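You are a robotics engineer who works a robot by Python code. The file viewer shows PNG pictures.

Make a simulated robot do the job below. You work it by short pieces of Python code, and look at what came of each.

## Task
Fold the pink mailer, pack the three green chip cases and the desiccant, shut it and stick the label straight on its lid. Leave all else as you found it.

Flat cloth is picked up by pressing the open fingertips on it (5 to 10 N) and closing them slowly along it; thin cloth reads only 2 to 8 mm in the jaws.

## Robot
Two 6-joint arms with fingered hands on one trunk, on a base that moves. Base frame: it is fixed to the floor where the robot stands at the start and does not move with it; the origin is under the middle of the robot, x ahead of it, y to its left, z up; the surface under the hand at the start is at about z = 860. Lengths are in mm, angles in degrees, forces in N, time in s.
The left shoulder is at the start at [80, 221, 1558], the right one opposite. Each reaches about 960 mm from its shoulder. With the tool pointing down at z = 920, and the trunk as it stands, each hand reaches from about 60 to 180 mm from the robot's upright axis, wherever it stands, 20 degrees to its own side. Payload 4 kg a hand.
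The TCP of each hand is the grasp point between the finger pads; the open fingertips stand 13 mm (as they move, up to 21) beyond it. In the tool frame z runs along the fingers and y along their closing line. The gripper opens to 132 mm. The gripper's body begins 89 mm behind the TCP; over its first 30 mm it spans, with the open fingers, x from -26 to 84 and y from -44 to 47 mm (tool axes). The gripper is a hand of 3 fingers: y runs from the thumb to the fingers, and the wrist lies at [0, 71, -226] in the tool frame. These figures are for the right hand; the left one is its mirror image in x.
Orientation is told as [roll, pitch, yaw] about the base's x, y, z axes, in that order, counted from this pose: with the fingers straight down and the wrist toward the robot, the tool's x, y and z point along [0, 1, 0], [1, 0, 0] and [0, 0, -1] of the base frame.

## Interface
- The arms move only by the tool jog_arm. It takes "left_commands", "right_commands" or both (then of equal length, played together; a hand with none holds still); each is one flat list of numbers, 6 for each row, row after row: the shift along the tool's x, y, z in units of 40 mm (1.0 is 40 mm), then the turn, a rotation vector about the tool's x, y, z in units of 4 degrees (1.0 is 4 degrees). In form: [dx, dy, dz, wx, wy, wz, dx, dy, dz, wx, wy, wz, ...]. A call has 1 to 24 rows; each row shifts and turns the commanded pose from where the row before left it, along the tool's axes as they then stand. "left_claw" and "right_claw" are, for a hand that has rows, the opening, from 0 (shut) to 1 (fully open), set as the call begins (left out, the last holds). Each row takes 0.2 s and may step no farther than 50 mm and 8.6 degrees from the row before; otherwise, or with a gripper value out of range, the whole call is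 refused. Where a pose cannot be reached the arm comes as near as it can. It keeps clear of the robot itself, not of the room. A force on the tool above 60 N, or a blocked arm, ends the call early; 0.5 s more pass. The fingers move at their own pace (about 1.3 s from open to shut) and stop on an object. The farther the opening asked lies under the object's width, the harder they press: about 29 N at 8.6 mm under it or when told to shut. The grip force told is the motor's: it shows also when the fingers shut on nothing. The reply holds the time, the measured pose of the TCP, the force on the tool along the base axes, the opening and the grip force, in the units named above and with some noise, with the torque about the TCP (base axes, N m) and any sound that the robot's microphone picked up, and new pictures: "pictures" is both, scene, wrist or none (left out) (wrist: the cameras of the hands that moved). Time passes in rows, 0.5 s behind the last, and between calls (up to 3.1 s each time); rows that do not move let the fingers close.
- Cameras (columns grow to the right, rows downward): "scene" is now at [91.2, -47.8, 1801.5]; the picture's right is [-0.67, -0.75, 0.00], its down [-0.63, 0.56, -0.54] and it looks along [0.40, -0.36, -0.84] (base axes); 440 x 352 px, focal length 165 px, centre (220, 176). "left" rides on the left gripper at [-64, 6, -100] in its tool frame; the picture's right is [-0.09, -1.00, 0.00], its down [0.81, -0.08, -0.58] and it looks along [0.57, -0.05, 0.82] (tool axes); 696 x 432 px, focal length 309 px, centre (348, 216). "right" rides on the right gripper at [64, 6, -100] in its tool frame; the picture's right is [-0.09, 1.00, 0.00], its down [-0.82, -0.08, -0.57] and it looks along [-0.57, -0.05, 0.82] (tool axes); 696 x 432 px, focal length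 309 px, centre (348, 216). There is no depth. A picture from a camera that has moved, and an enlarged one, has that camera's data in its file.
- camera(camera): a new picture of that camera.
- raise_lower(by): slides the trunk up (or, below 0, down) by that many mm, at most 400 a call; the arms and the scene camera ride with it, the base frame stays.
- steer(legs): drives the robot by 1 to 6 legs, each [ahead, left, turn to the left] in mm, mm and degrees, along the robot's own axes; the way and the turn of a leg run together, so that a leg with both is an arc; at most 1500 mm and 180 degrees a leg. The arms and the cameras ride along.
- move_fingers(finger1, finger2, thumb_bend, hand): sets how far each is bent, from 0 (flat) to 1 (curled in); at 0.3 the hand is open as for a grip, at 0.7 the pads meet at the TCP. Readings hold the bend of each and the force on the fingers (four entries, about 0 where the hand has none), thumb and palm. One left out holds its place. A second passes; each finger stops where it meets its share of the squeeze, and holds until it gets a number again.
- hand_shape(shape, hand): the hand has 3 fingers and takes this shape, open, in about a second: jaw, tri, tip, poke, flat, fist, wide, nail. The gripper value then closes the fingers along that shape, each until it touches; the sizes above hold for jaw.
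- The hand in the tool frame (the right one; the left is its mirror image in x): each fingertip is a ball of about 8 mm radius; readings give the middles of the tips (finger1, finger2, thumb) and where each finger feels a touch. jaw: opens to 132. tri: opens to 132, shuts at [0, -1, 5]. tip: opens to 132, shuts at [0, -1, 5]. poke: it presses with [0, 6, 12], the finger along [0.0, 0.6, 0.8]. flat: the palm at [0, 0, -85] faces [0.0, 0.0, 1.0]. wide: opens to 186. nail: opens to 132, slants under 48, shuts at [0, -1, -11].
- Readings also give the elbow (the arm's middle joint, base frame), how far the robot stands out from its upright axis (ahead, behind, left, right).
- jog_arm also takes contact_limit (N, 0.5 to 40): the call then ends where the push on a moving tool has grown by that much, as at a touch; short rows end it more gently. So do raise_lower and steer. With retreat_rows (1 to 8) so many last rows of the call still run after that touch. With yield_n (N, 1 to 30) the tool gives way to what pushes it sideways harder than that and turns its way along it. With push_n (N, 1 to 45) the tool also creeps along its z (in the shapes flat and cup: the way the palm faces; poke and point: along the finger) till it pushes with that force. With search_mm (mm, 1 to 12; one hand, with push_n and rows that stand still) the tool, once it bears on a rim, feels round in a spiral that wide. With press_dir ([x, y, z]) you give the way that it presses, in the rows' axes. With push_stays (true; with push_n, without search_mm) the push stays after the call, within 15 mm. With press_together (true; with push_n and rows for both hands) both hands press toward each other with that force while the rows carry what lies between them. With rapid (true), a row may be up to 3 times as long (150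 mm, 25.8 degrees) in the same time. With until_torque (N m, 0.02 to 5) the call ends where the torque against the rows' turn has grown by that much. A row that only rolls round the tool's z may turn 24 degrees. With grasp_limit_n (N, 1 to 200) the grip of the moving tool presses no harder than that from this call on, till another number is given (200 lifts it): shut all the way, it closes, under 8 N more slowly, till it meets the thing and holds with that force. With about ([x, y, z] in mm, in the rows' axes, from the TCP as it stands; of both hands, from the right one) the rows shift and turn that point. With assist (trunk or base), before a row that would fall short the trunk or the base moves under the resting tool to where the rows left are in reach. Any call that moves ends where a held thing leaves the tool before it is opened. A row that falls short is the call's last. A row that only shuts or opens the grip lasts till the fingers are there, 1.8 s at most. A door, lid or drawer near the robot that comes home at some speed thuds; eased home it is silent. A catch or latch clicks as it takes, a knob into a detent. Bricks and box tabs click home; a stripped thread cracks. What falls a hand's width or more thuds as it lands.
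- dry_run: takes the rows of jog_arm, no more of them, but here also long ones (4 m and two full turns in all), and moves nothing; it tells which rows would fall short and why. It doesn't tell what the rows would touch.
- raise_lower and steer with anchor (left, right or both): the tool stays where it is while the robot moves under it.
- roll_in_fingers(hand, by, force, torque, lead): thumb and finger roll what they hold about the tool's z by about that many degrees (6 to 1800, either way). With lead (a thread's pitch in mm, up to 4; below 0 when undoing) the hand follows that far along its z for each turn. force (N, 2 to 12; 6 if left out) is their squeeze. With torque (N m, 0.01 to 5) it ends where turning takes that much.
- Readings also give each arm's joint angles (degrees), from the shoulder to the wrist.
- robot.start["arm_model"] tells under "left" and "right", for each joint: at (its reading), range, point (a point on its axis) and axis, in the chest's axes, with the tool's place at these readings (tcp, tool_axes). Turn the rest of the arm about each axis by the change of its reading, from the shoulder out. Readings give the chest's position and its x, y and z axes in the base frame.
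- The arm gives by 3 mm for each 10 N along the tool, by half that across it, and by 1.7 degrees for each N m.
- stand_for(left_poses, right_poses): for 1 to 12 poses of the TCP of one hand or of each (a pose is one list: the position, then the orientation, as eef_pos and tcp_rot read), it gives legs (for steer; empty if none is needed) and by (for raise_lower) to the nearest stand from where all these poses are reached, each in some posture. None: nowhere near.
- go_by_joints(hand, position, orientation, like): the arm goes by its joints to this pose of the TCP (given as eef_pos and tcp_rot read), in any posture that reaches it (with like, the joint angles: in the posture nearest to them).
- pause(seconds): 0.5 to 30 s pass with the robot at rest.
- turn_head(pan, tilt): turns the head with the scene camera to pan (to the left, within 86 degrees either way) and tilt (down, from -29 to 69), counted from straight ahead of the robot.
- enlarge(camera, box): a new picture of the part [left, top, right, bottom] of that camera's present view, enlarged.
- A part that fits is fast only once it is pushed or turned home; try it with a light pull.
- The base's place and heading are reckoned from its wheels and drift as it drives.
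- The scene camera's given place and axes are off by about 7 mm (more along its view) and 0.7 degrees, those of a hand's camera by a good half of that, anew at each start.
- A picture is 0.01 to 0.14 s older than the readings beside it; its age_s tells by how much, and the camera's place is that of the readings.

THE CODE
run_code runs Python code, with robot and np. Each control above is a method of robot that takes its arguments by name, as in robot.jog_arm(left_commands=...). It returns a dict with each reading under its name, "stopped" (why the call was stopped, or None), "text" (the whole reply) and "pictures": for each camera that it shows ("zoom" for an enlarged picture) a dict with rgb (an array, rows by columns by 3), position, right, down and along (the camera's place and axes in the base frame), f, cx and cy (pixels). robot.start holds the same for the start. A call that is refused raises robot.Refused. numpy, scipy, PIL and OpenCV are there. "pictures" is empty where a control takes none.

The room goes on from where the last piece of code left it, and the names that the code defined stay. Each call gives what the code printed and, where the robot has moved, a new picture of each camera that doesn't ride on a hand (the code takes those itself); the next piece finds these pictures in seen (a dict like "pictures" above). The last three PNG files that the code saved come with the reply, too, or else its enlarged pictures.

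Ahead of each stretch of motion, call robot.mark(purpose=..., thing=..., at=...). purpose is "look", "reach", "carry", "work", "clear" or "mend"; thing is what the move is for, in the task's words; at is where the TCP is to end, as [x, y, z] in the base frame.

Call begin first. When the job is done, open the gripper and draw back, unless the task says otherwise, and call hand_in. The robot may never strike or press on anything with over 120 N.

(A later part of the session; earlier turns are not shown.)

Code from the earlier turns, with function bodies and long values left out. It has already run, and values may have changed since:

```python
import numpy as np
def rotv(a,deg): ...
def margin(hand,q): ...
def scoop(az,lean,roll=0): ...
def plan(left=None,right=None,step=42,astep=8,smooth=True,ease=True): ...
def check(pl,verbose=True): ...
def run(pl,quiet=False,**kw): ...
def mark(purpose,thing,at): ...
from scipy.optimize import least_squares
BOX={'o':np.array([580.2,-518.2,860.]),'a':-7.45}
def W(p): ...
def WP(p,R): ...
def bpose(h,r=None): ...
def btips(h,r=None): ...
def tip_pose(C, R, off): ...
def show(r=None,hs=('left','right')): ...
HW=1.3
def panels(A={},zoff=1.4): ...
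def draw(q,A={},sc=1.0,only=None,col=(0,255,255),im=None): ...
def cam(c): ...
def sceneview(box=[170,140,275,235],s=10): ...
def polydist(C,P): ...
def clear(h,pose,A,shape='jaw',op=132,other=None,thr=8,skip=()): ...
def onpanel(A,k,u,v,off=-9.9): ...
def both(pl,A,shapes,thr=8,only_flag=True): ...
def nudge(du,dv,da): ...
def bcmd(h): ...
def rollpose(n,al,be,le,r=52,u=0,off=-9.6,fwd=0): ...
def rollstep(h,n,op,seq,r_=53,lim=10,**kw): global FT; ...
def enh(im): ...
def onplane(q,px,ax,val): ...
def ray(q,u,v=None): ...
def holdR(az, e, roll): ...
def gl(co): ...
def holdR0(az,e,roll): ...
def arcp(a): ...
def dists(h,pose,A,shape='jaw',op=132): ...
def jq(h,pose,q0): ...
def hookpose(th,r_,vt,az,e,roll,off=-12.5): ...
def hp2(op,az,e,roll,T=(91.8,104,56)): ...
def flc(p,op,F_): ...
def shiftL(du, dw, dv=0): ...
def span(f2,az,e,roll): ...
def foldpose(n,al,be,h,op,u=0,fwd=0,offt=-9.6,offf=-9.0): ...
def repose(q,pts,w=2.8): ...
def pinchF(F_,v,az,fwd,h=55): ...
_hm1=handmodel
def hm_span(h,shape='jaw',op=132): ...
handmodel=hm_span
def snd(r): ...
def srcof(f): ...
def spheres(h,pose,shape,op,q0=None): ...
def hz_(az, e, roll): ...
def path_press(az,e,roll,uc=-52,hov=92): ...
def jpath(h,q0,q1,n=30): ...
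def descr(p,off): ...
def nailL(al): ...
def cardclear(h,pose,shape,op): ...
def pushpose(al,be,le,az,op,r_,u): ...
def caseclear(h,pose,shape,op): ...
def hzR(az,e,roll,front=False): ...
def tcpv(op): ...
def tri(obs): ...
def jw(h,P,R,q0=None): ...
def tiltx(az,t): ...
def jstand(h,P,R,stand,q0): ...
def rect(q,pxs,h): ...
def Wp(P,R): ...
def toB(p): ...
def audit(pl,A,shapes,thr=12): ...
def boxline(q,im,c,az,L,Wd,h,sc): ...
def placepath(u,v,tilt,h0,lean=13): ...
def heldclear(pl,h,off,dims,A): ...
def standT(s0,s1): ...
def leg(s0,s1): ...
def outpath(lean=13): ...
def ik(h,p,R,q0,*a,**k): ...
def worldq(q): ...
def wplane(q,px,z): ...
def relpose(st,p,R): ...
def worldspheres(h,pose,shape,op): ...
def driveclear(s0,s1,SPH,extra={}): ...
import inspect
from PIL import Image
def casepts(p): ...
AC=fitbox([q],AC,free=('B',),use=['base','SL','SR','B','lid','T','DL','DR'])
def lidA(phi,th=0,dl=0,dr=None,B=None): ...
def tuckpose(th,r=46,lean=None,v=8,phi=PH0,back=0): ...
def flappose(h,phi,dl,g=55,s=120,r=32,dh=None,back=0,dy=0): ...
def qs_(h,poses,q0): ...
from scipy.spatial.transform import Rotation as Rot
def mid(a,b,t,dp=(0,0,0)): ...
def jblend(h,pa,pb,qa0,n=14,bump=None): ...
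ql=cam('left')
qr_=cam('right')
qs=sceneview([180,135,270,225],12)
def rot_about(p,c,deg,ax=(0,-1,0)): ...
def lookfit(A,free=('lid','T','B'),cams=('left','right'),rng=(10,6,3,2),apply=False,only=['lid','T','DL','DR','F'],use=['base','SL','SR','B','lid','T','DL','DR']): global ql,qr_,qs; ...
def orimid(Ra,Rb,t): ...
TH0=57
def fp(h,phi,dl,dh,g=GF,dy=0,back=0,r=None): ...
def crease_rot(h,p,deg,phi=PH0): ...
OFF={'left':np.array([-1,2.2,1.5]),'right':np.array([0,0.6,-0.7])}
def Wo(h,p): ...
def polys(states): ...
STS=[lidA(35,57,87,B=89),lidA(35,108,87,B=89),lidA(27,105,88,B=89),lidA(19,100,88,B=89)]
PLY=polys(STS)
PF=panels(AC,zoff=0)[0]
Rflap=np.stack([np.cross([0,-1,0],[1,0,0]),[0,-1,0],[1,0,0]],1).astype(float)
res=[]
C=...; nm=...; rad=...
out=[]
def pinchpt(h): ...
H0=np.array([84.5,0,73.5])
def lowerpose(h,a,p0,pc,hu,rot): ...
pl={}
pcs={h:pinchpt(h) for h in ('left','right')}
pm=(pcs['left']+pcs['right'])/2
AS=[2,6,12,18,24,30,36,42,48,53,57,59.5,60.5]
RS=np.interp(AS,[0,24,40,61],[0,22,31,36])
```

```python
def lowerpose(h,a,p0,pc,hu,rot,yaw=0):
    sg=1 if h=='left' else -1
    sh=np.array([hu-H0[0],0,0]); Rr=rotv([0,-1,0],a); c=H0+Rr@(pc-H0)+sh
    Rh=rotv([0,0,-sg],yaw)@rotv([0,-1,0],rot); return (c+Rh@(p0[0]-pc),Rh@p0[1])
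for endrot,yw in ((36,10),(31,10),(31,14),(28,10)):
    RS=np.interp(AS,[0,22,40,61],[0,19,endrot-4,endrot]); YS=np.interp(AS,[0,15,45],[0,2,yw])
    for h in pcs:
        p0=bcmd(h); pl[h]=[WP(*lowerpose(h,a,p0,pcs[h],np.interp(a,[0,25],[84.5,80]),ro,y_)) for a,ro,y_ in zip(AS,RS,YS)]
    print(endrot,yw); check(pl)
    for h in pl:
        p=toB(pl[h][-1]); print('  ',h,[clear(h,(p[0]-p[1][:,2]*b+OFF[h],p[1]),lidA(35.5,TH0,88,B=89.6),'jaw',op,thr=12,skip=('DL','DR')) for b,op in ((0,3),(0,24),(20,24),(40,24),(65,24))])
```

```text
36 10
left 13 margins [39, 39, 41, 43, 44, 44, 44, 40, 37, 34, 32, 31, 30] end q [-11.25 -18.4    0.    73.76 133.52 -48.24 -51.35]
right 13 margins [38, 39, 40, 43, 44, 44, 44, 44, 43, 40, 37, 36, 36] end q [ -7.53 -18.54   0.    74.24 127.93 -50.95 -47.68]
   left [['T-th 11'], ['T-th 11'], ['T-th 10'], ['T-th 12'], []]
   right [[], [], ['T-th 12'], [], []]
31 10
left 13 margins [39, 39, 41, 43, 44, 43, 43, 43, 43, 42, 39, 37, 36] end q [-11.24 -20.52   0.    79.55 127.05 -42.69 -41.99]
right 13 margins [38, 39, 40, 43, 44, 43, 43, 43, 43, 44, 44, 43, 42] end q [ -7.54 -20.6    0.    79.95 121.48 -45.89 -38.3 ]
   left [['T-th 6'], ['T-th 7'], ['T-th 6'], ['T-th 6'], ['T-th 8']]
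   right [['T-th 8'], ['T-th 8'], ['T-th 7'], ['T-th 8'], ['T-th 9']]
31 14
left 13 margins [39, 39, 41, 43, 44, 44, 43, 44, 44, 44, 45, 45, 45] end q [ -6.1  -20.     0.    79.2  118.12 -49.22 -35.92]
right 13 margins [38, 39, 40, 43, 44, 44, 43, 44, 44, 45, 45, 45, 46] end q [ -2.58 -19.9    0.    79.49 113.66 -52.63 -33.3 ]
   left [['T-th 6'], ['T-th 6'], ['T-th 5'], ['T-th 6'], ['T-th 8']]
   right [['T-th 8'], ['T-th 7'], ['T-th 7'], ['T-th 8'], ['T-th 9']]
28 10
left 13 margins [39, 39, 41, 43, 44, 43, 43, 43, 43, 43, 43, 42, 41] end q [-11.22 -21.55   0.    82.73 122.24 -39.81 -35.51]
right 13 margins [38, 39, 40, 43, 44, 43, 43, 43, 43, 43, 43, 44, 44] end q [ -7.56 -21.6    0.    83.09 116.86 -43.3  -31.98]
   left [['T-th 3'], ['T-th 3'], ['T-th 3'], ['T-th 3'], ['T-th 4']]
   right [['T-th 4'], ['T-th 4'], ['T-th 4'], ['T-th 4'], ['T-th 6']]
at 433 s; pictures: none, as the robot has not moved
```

```python
endrot,yw=36,10
RS=np.interp(AS,[0,22,40,61],[0,19,endrot-4,endrot]); YS=np.interp(AS,[0,15,45],[0,2,yw])
for h in pcs:
    p0=bcmd(h); pl[h]=[WP(*lowerpose(h,a,p0,pcs[h],np.interp(a,[0,25],[84.5,80]),ro,y_)) for a,ro,y_ in zip(AS,RS,YS)]; pl[h]+=[pl[h][-1]]*2
mark('work','pink mailer (lid)',pl['left'][-1][0])
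r=run(pl,grasp_limit_n=12)
for h in pl: print(r[h+'_bend'],r[h+'_finger_force'],r[h+'_torque'],r[h+'_fingertips'])
A1=lookfit(lidA(35.5,TH0,96,B=89),free=('lid','B','T'),use=['base','SL','SR','B','lid','T','F'],apply=False)
```

```text
t 435.9 ["left joints allow a turn about the tool's z of: [50.0, -40.0]", "right joints allow a turn about the tool's z of: [40.0, -50.0]"]
left box [-43.92 105.98 113.2 ] err [-2.38  3.97  0.26] aerr 0.3 F [-2.16  5.27  3.72] w 6.1 ff [10.2, 0.7, 0.1, 0.0, 5.8, 0.1] touch [[-12.0, 3.2, 2.4], [11.8, 2.1, 5.7], [-0.3, -0.9, 0.9]]
   tips [[-41.6, 114.5, 124.8], [-38.0, 114.4, 101.1], [-41.4, 98.0, 114.0]]
right box [ -44.55 -105.22  115.8 ] err [-1.88 -1.12  1.81] aerr 0.4 F [-1.56 -5.34  1.29] w 7.8 ff [9.4, 1.6, 0.0, 0.0, 5.9, 0.0] touch [[11.2, 3.8, 4.4], [-10.6, 3.3, 5.8], [0.1, 0.5, 0.6]]
   tips [[-40.8, -115.7, 127.4], [-39.0, -114.1, 103.1], [-44.1, -99.0, 116.4]]
[0.71, 0.7, 0.73] 12.2 [-0.09, -0.08, 0.05] [[-12.0, 8.0, 1.9], [11.7, 9.5, 5.0], [-0.3, -7.8, 3.1]]
[0.7, 0.69, 0.69] 12.0 [0.11, -0.09, -0.07] [[12.1, 10.1, 3.1], [-12.3, 10.0, 4.6], [0.3, -6.2, 1.0]]
fit n [105, 58, 369] rms 1.64 pose [-2.61  0.44  0.92] {'lid': 45.1, 'B': 89.6, 'T': 20.9}
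phi 45.4
at 436 s; pictures: scene, a.png, b.png, c.png
```

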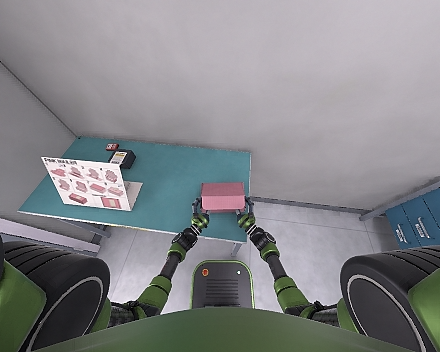

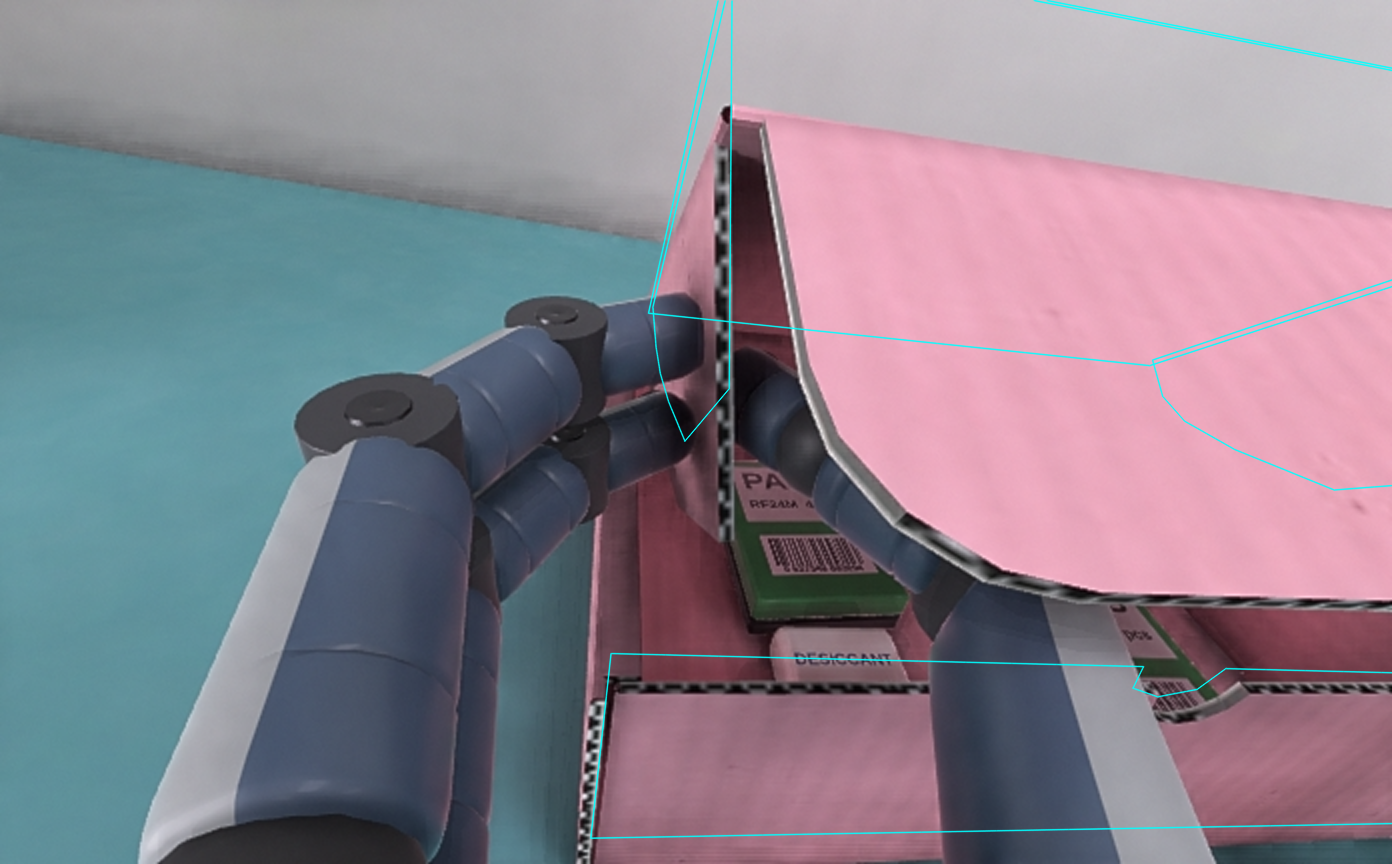

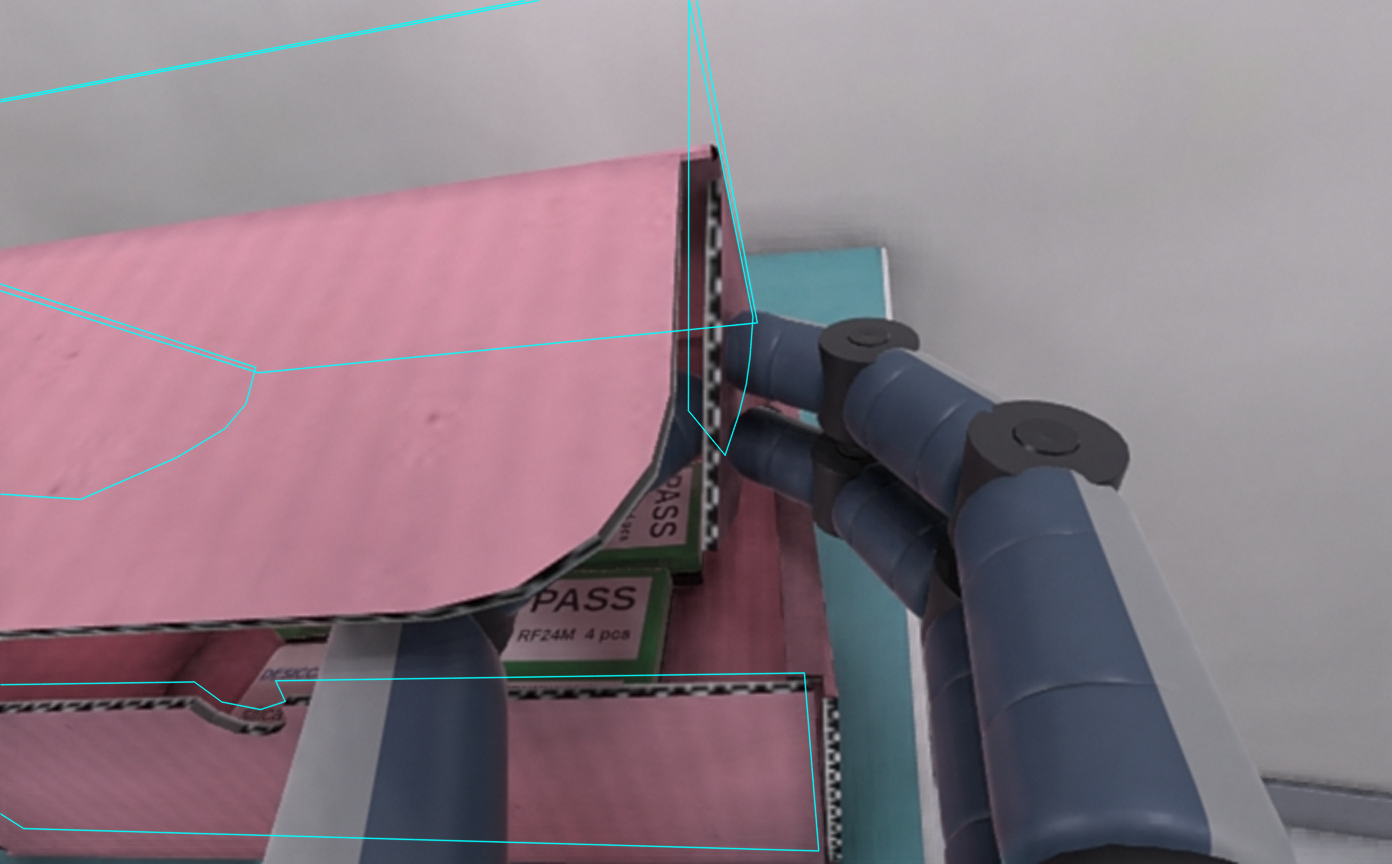

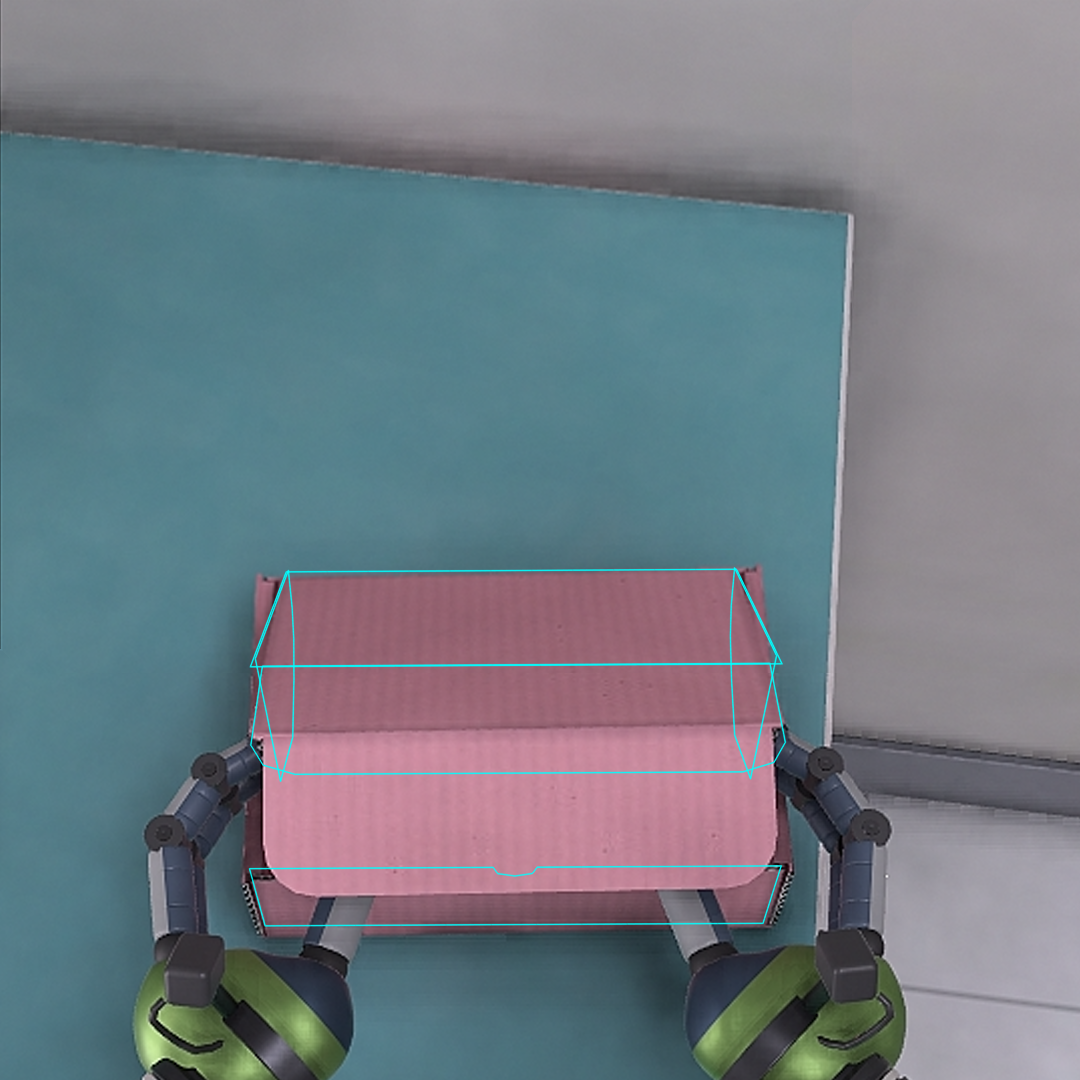

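```python
def edgefit(obs,A,free=('lid','B','T'),apply=False,prior=0.02):
    # obs: (q,scale,panel,(u,v,off) a,(u,v,off) b or None,[pixels])
    A=dict(A); x0=np.r_[0,0,0,[A[k] for k in free]].astype(float)
    def res(x):
        B=dict(A); B.update(zip(free,x[3:])); M=panels(B)[1]; Rz=rotv([0,0,1],x[2]); o=[]
        for q,sc,k,a,b,px in obs:
            f=lambda p:Rz@(M[k]@np.array([p[0],p[1],HW+p[2],1]))[:3]+[x[0],x[1],0]
            Pa=f(a)
            for p in px:
                o_,d=ray(q,np.array(p)/sc); d=d/np.linalg.norm(d)
                if b is None:
                    e=Pa-o_; o+=list(e-d*(e@d))
                else:
                    n=np.cross(d,f(b)-Pa); o.append((Pa-o_)@n/np.linalg.norm(n))
        return np.r_[o,(x-x0)*prior]
    s=least_squares(res,x0,loss='soft_l1',f_scale=1); x=s.x; A.update(zip(free,x[3:].tolist()))
    print('pose',x[:3].round(2),{k:round(A[k],1) for k in free},'phi',round(180-A['B']-A['lid'],1),'res',s.fun[:-len(x)].round(1))
    if apply: BOX['o']=W(np.r_[x[:2],0]); BOX['a']+=x[2]
    return A
def redraw(A,only=['lid','T','DL','DR','F','PL','PR']):
    global ql,qr_,qs
    ql=cam('left'); qr_=cam('right'); qs=sceneview([180,135,270,225],12)
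    Image.fromarray(draw(ql,A,2,only=only)).save('a.png');Image.fromarray(draw(qr_,A,2,only=only)).save('b.png');Image.fromarray(draw(qs,A,1,only=only)).save('c.png')
Ftop=('F',(-152.5,-100,0),(-152.5,100,0)); Ttip=('T',(374.5,-80,0),(374.5,80,0)); Fbot=('F',(-79.5,-100,-1.4),(-79.5,100,-1.4))
obs=[(ql,2,'lid',(306.5,112,0),None,[(728,113)]),(qr_,2,'lid',(306.5,-112,0),None,[(714,152)]),
 (ql,2,*Ttip,[(1120,597),(1380,602)]),(qr_,2,*Ttip,[(10,634),(410,615)]),(ql,2,*Ftop,[(625,688),(920,688),(1380,689)]),(qr_,2,*Ftop,[(520,694),(805,687),(10,708)]),
 (qs,1,*Ttip,[(320,895),(715,889)]),(qs,1,'lid',(306.5,-100,-1),(306.5,100,-1),[(280,733),(760,726)]),(qs,1,'lid',(152,-100,-1),(152,100,-1),[(300,577),(725,570)]),(qs,1,*Fbot,[(280,936),(750,931)]),
 (ql,2,'SL',(-80.5,125,0),(-80.5,197,0),[(597,710),(585,850)]),(qr_,2,'SR',(-80.5,-125,0),(-80.5,-197,0),[(831,705),(838,850)])]
A2=edgefit(obs,lidA(35.5,TH0,96,B=89),free=('lid','B','T','F'),apply=True); redraw(A2); print(BOX)
```

```text
pose [-1.66 -0.54  0.65] {'lid': 54.1, 'B': 91.1, 'T': 57.5, 'F': 89.4} phi 34.9 res [-0.1 -0.7  0.1  0.3  0.7  1.9  0.1 -0.2  0.1 -0.1  0.6  0.3 -0.2 -0.4 -0.5  0.3 -1.  -0.9  0.1  0.4  0.7  0.5 -0.6  0.6  0.2 -0.2  0.1 -0.1]
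{'o': array([ 529.93, -613.69,  860.  ]), 'a': np.float64(2.6415081420443944)}
at 436 s; pictures: a.png, b.png, c.png
```

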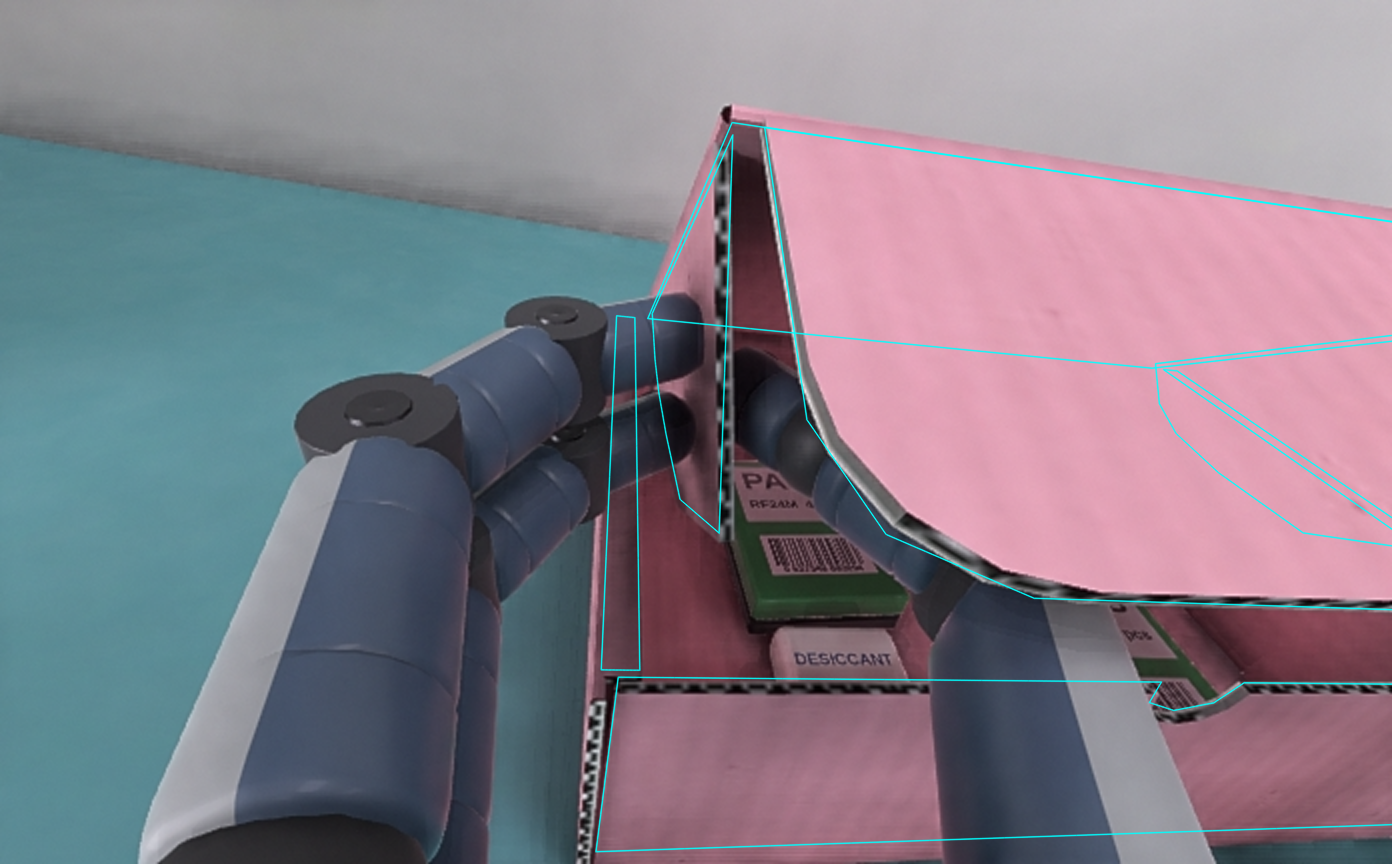

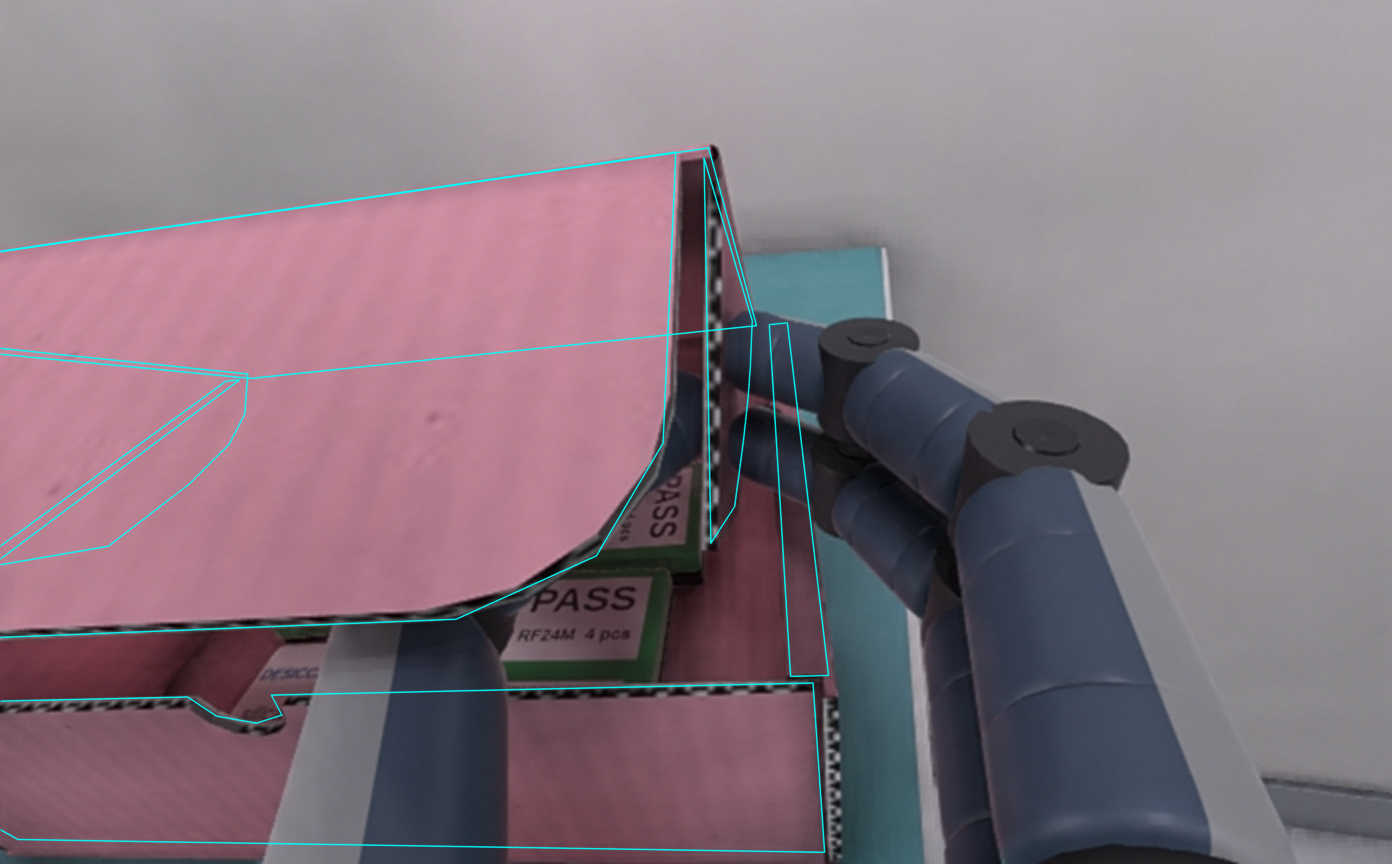

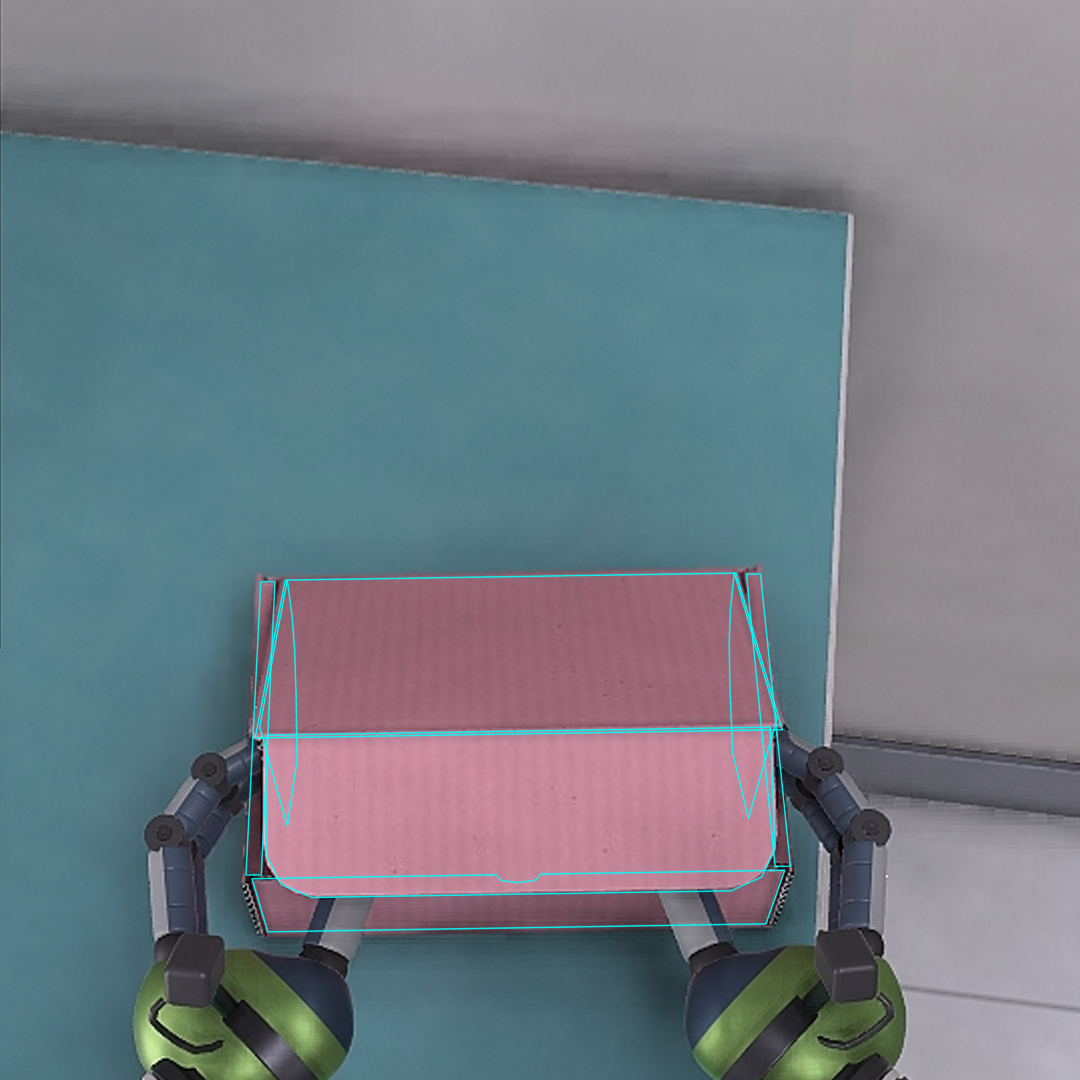

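```python
AC['F']=89.6
LEAN=50; OPA=36; VA=-5
def thumbpose(phi,th,B,r=38,lean=None,op=OPA,gap=0,v=None):
    A=lidA(phi,th,88,B=B); C=onpanel(A,'T',306.5+r,VA if v is None else v,-9.9-gap); R=scoop(0,LEAN if lean is None else lean)
    return tip_pose(C,R,[0,-op/2-8.5,4])
S0=lidA(35,57.5,88,B=91)
P,R=bcmd('left'); ps=thumbpose(35,57.5,91,gap=2)
wl=[WP(P+[-2,6,0],R),WP(P+[-25,12,-1],R),WP(P+[-62,26,0],orimid(R,ps[1],.06)),WP([-132,128,150],orimid(R,ps[1],.3)),WP([-128,75,198],orimid(R,ps[1],.62)),WP(ps[0]+[-16,16,24],orimid(R,ps[1],.92)),WP(*ps)]
pl=plan(left=wl[1:],step=34,astep=8.2); pl={'left':[WP(P+[0,3,0],R),wl[0]]+pl['left']}
Pr,Rr=bcmd('right'); N=len(pl['left'])
pl['right']=[WP(Pr+[0,-3.5,0],Rr)]+[WP(Pr+[0,-6.5,0],Rr)]*(N-1)
check(pl); 
for i,p in enumerate(pl['left']):
    p=toB(p); print(i,p[0].round(),clear('left',(p[0]+OFF['left'],p[1]),S0,'jaw',OPA,other=(bpose('right'),'jaw',3),thr=12))
```

```text
left 17 margins [31, 32, 31, 39, 36, 32, 28, 27, 26, 24, 20, 19, 19, 21, 20, 16, 16] end q [-44.45  -6.99   0.   112.94  -7.02 -98.95  43.99]
right 17 margins [37, 38, 38, 38, 38, 38, 38, 38, 38, 38, 38, 38, 38, 38, 38, 38, 38] end q [ -5.26 -18.27   0.    73.91 125.74 -52.42 -46.2 ]
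0 [-39. 106. 113.] ['T-th 9', 'DL-f2tip 11']
1 [-41. 109. 113.] ['T-th 10']
2 [-55. 111. 112.] ['T-th 9']
3 [-85. 124. 112.] ['T-th 11']
4 [-109.  129.  115.] []
5 [-123.  129.  128.] []
6 [-131.  129.  144.] []
7 [-132.  126.  157.] []
8 [-131.  115.  172.] []
9 [-130.   99.  186.] []
10 [-129.   81.  196.] []
11 [-125.   66.  200.] []
12 [-117.   48.  203.] []
13 [-105.   30.  205.] []
14 [-91.  13. 206.] []
15 [-80.   0. 192.] []
16 [-74.  -5. 182.] ['T-thtip 4']
at 436 s; pictures: none, as the robot has not moved
```

```python
pl['left']=[WP(toB(p)[0]-np.array([-1,0,1.0])*min(1,i/10),toB(p)[1]) for i,p in enumerate(pl['left'])]
mark('reach','pink mailer (tuck flap)',pl['left'][-1][0])
r=run(pl,left_claw=OPA/132)
redraw(S0)
```

```text
t 439.8 ["left joints allow a turn about the tool's z of: [230.0, -100.0]", "right joints allow a turn about the tool's z of: [50.0, -50.0]"]
left box [-74.94  -2.66 181.3 ] err [-1.92  2.34  0.57] aerr 0.4 F [-0.08  0.4   1.4 ] w 36.3 ff [0.1, 0.0, 0.1, 0.0, 0.7, 0.0] touch [None, None, [1.3, -29.0, 13.9]]
   tips [[-54.6, -14.3, 198.2], [-54.2, 9.5, 198.1], [-88.7, -2.4, 157.8]]
right box [ -43.84 -109.8   114.1 ] err [-1.65 -0.22  0.11] aerr 0.2 F [-1.07 -1.45  2.1 ] w 6.2 ff [6.2, 3.0, 0.0, 0.1, 8.5, 0.0] touch [[10.8, 2.9, 3.5], [-11.5, 5.2, 5.7], [-0.1, 0.0, 1.2]]
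   tips [[-39.6, -118.0, 126.0], [-38.2, -119.5, 101.6], [-43.5, -104.3, 115.4]]
at 440 s; pictures: scene, a.png, b.png, c.png
```

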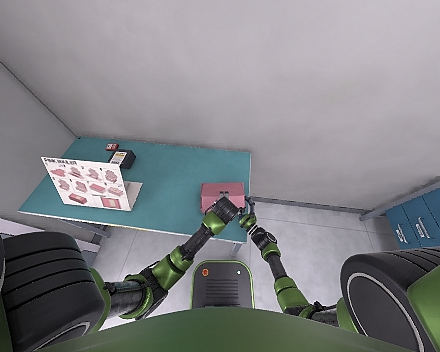

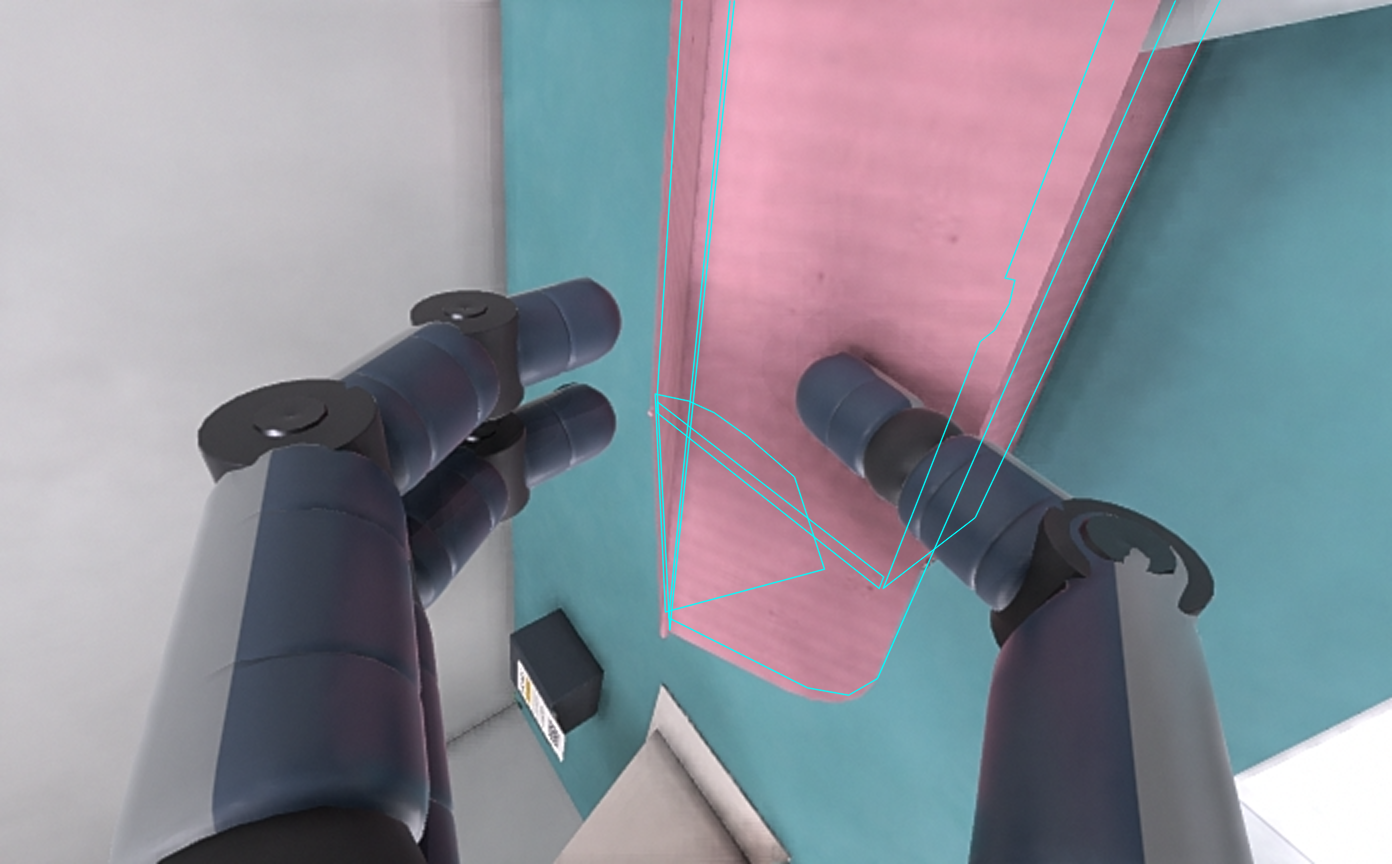

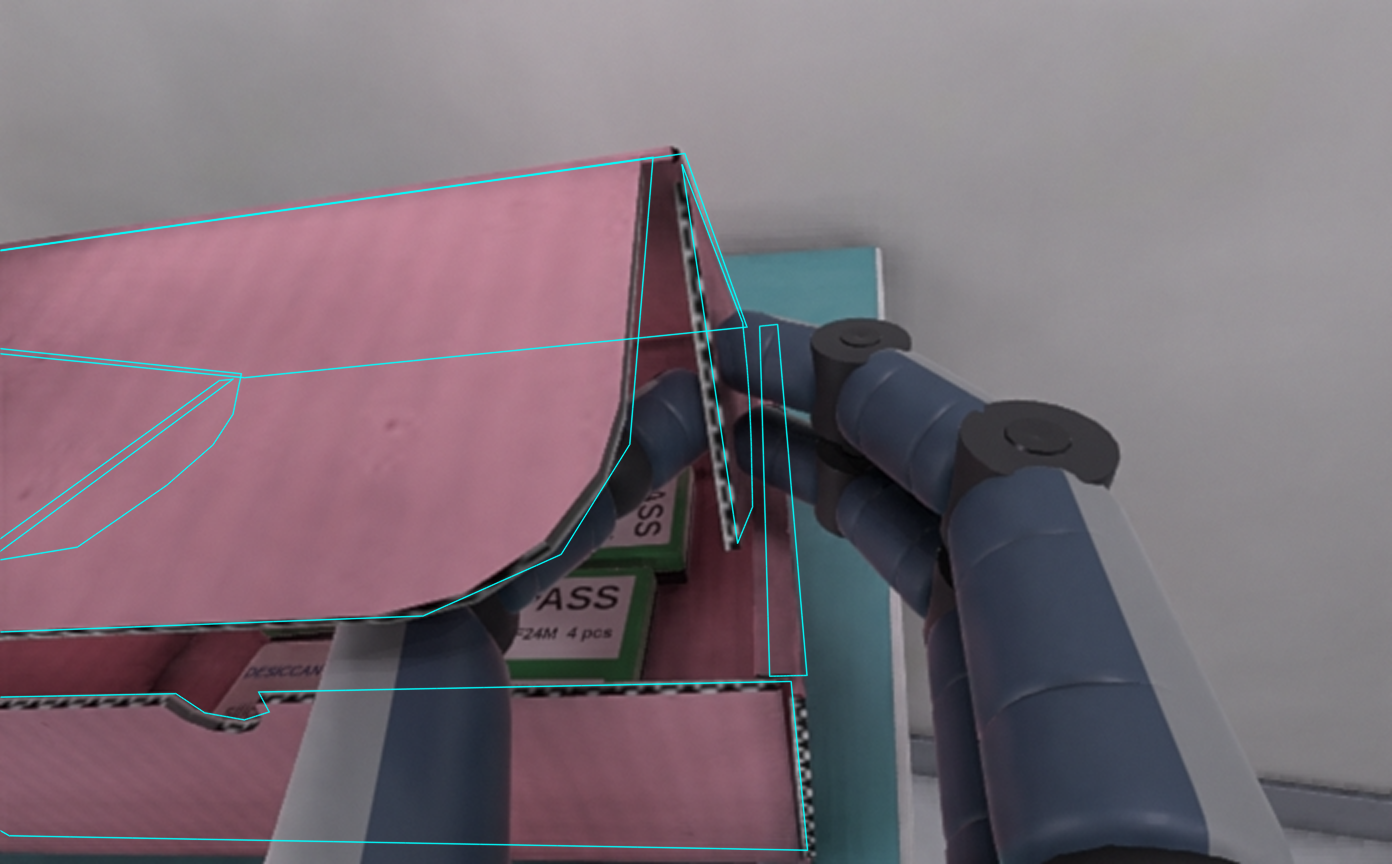

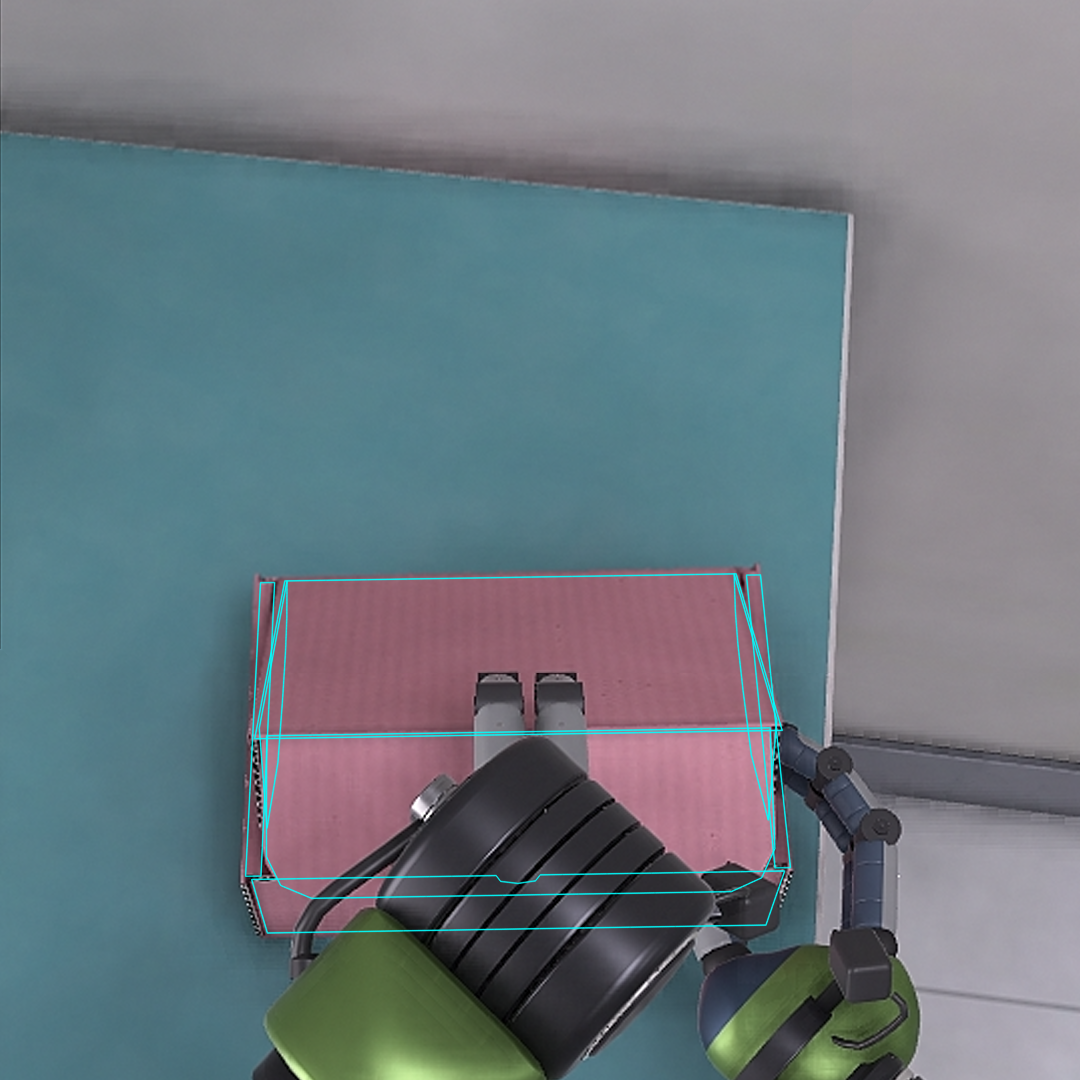

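```python
BOX['o']=W([0,1.2,0])
Rpin=rotv([0,0,1],27)@rotv([0,1,0],48)@Rflap@rotv([0,0,1],-35); OPB=45
PINC=np.array([-47,-122.6,75.7+7.3])
def pinpose(dz=0,d=(0,0,0)): return tip_pose(PINC+[0,0,dz]+np.array(d,float),Rpin,[12,OPB/2+8,5])
print(Rpin.T@[0,0,-1],pinpose()[0])
Pr,Rr=bcmd('right'); pp=pinpose(5)
wr=[WP(Pr+[-24,-8,-1],Rr),WP(Pr+[-52,-28,1],orimid(Rr,Rpin,.12)),WP([-95,-150,114],orimid(Rr,Rpin,.55)),WP(*pinpose(20,(-12,-9,0))),WP(*pp)]
pl=plan(right=wr,step=26,astep=8.2); pl={'right':[WP(Pr+[0,-1,0],Rr),WP(Pr+[-3,-2,0],Rr)]+pl['right']}
check(pl)
for i,p in enumerate(pl['right']):
    p=toB(p); print(i,p[0].round(),clear('right',p,S0,'jaw',OPB,other=(bpose('left'),'jaw',36),thr=12))
both(pl,S0,{'left':('jaw',36),'right':('jaw',OPB)},thr=-50,only_flag=False)
```

```text
[-0.55 -0.38  0.74] [ -76.29 -117.21   68.43]
right 14 margins [38, 38, 38, 41, 39, 38, 38, 37, 33, 30, 26, 23, 23, 24] end q [  1.38 -14.56   0.   101.05  35.09 -90.17  12.47]
0 [ -42. -112.  114.] ['T-th 10']
1 [ -45. -113.  114.] ['T-th 9']
2 [ -56. -115.  113.] ['T-th 10']
3 [ -79. -126.  114.] ['T-th 10']
4 [ -94. -140.  115.] []
5 [ -95. -145.  115.] []
6 [ -95. -148.  115.] []
7 [ -95. -150.  114.] []
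8 [ -95. -150.  113.] []
9 [ -94. -146.  109.] []
10 [ -92. -139.  103.] []
11 [ -90. -130.   93.] ['OTHER cam-cam 26']
12 [ -82. -121.   81.] ['DR-f1tip 4']
13 [ -76. -117.   73.] ['F-thtip 7', 'FR-f1tip 9', 'DR-f1tip -0', 'SR-f1tip 5', 'PR-f1tip 5', 'IR-f1tip 6']
0 {'right': []} L-R cam cam 54
1 {'right': []} L-R cam cam 54
2 {'right': []} L-R cam cam 56
3 {'right': []} L-R cam cam 65
4 {'right': []} L-R cam cam 73
5 {'right': []} L-R cam cam 70
6 {'right': []} L-R cam cam 66
7 {'right': []} L-R cam cam 60
8 {'right': []} L-R cam cam 52
9 {'right': []} L-R cam cam 42
10 {'right': []} L-R cam cam 32
11 {'right': []} L-R cam cam 26
12 {'right': []} L-R cam cam 31
13 {'right': []} L-R cam cable 36
at 440 s; pictures: none, as the robot has not moved
```

```python
def thumbpose2(phi,th,B,az,lean=50,r=36,op=OPA,gap=0,v=-3):
    A=lidA(phi,th,88,B=B); C=onpanel(A,'T',306.5+r,v,-9.9-gap); return tip_pose(C,scoop(az,lean),[0,-op/2-8.5,4])
def hh(pL,pR,opL,opR):
    a=spheres('left',pL,'jaw',opL); b=spheres('right',pR,'jaw',opR)
    D=np.linalg.norm(a[1][:,None]-b[1][None],axis=2)-a[2][:,None]-b[2][None]; i,j=np.unravel_index(D.argmin(),D.shape); return a[0][i],b[0][j],int(D[i,j]),int(margin('left',a[3])),int(margin('right',b[3]))
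for yw,pt,ro in ((27,48,-35),(40,45,-30),(45,42,-30),(45,50,-10)):
    Rp=rotv([0,0,1],yw)@rotv([0,1,0],pt)@Rflap@rotv([0,0,1],ro); pR=tip_pose(PINC,Rp,[12,OPB/2+8,5])
    print(yw,pt,ro,clear('right',pR,lidA(25,100,88,B=88),'jaw',OPB,thr=8))
    for az in (0,-15,-25):
        fin=tip_pose([-54,-3+40*np.sin(np.radians(az)),82.2],scoop(az,42),[0,30+8,5])
        print('   ',az,[hh(p,pR,36,OPB) for p in (thumbpose2(35,57,91,az),thumbpose2(33,100,86,az),thumbpose2(20,100,86,az),fin)])
```

```text
27 48 -35 ['F-thtip 7', 'FR-f1tip 4', 'DR-f1tip 0', 'SR-f1tip 0', 'PR-f1tip 0', 'IR-f1tip 2']
    0 [('cam', 'cable', 39, 16, 25), ('cam', 'cam', 11, 21, 25), ('cam', 'cam', -1, 27, 25), ('cable', 'cam', 20, 27, 25)]
    -15 [('cam', 'cam', 56, 18, 25), ('cam', 'cam', 29, 23, 25), ('cam', 'cam', 21, 29, 25), ('cam', 'cam', 40, 28, 25)]
    -25 [('f1tip', 'cam', 64, 19, 25), ('cam', 'cam', 42, 23, 25), ('cam', 'cam', 37, 29, 25), ('cam', 'cam', 51, 28, 25)]
40 45 -30 ['FR-f1tip 4', 'DR-f1tip 0', 'SR-f1tip 0', 'PR-f1tip 0', 'IR-f1tip 2']
    0 [('cam', 'cam', 49, 16, 17), ('cam', 'cam', 24, 21, 17), ('cam', 'cam', 13, 27, 17), ('cable', 'cam', 32, 27, 17)]
    -15 [('cam', 'cam', 65, 18, 17), ('cam', 'cam', 42, 23, 17), ('cam', 'cam', 36, 29, 17), ('cam', 'cam', 51, 28, 17)]
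    -25 [('cam', 'cam', 78, 19, 17), ('cam', 'cam', 56, 23, 17), ('cam', 'cam', 52, 29, 17), ('cam', 'cam', 64, 28, 17)]
45 42 -30 ['FR-f1tip 4', 'DR-f1tip 0', 'SR-f1tip 0', 'PR-f1tip 0', 'IR-f1tip 2']
    0 [('cam', 'cam', 56, 16, 15), ('cam', 'cam', 33, 21, 15), ('cam', 'cam', 22, 27, 15), ('cam', 'cam', 37, 27, 15)]
    -15 [('cam', 'cam', 72, 18, 15), ('cam', 'cam', 51, 23, 15), ('cam', 'cam', 44, 29, 15), ('cam', 'cam', 56, 28, 15)]
    -25 [('cam', 'cam', 85, 19, 15), ('cam', 'cam', 65, 23, 15), ('cam', 'cam', 59, 29, 15), ('cam', 'cam', 69, 28, 15)]
45 50 -10 ['FR-f1tip 4', 'DR-f1tip 0', 'SR-f1tip 0', 'PR-f1tip 0', 'IR-f1tip 2']
    0 [('cam', 'cam', 52, 16, 12), ('cam', 'cam', 28, 21, 12), ('cam', 'cam', 29, 27, 12), ('cam', 'th', 23, 27, 12)]
    -15 [('cam', 'cam', 72, 18, 12), ('cam', 'cam', 50, 23, 12), ('cam', 'cam', 52, 29, 12), ('cam', 'th', 40, 28, 12)]
    -25 [('f1tip', 'cam', 71, 19, 12), ('cam', 'cam', 65, 23, 12), ('cam', 'cam', 68, 29, 12), ('cam', 'th', 52, 28, 12)]
at 440 s; pictures: none, as the robot has not moved
```

```python
Rpin=rotv([0,0,1],45)@rotv([0,1,0],42)@Rflap@rotv([0,0,1],-30)
PINC=np.array([-48,-123.0,75.7+7.3])
Pr,Rr=bcmd('right'); pp=pinpose(7)
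wr=[WP(Pr+[-24,-8,-1],Rr),WP(Pr+[-48,-28,1],orimid(Rr,Rpin,.14)),WP([-88,-156,112],orimid(Rr,Rpin,.6)),WP(*pinpose(20,(-8,-10,0))),WP(*pp)]
pl=plan(right=wr,step=28,astep=8.3); pl={'right':[WP(Pr+[0,-1,0],Rr),WP(Pr+[-3,-2,0],Rr)]+pl['right']}
check(pl); bad=0
for i,p in enumerate(pl['right']):
    p=toB(p); print(i,p[0].round(),clear('right',p,S0,'jaw',OPB,other=(bpose('left'),'jaw',36),thr=10))
print(Rpin.T@[0,0,-1])
mark('reach','pink mailer (side wall, to steady it)',WP(*pinpose(0))[0])
r=run(pl,right_claw=OPB/132,grasp_limit_n=200); show(r,['left'])
redraw(S0)
```

```text
right 14 margins [38, 38, 38, 42, 40, 38, 31, 26, 22, 18, 15, 12, 12, 14] end q [   9.55  -10.05    0.     94.28   38.03 -100.61   -8.64]
0 [ -42. -112.  114.] []
1 [ -45. -113.  114.] ['T-th 9']
2 [ -57. -115.  113.] []
3 [ -80. -128.  114.] []
4 [ -90. -141.  115.] []
5 [ -90. -147.  115.] []
6 [ -89. -152.  114.] []
7 [ -89. -155.  113.] []
8 [ -88. -156.  112.] []
9 [ -87. -153.  109.] []
10 [ -87. -147.  102.] []
11 [ -86. -139.   93.] []
12 [ -82. -129.   82.] ['DR-f1tip 6']
13 [ -77. -123.   74.] ['DR-f1tip 0', 'SR-f1tip 7', 'PR-f1tip 7', 'IR-f1tip 8']
[-0.64 -0.37  0.67]
t 443.4 ["right joints allow a turn about the tool's z of: [180.0, -160.0]"]
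right box [ -78.71 -124.61   74.4 ] err [-1.51 -1.29  0.11] aerr 0.3 F [-0.16 -1.29  0.7 ] w 45.0 ff [0.7, 0.0, 0.1, 0.0, 0.0, 0.0] touch [[16.2, 30.8, 15.5], None, None]
   tips [[-49.0, -123.6, 90.1], [-50.9, -141.9, 73.0], [-103.0, -111.2, 59.8]]
t 443.4 ["right joints allow a turn about the tool's z of: [180.0, -160.0]"]
left box [-74.46  -4.28 180.9 ] err [-1.44  1.92  0.17] aerr 0.3 F [-0.49  0.12  0.8 ] w 36.2 ff [0.0, 0.0, 0.0, 0.1, 0.9, 0.0] touch [None, None, [3.1, -29.5, 14.6]]
   tips [[-54.1, -16.0, 197.8], [-53.7, 7.8, 197.6], [-88.3, -4.0, 157.4]]
at 443 s; pictures: scene, a.png, b.png, c.png
```

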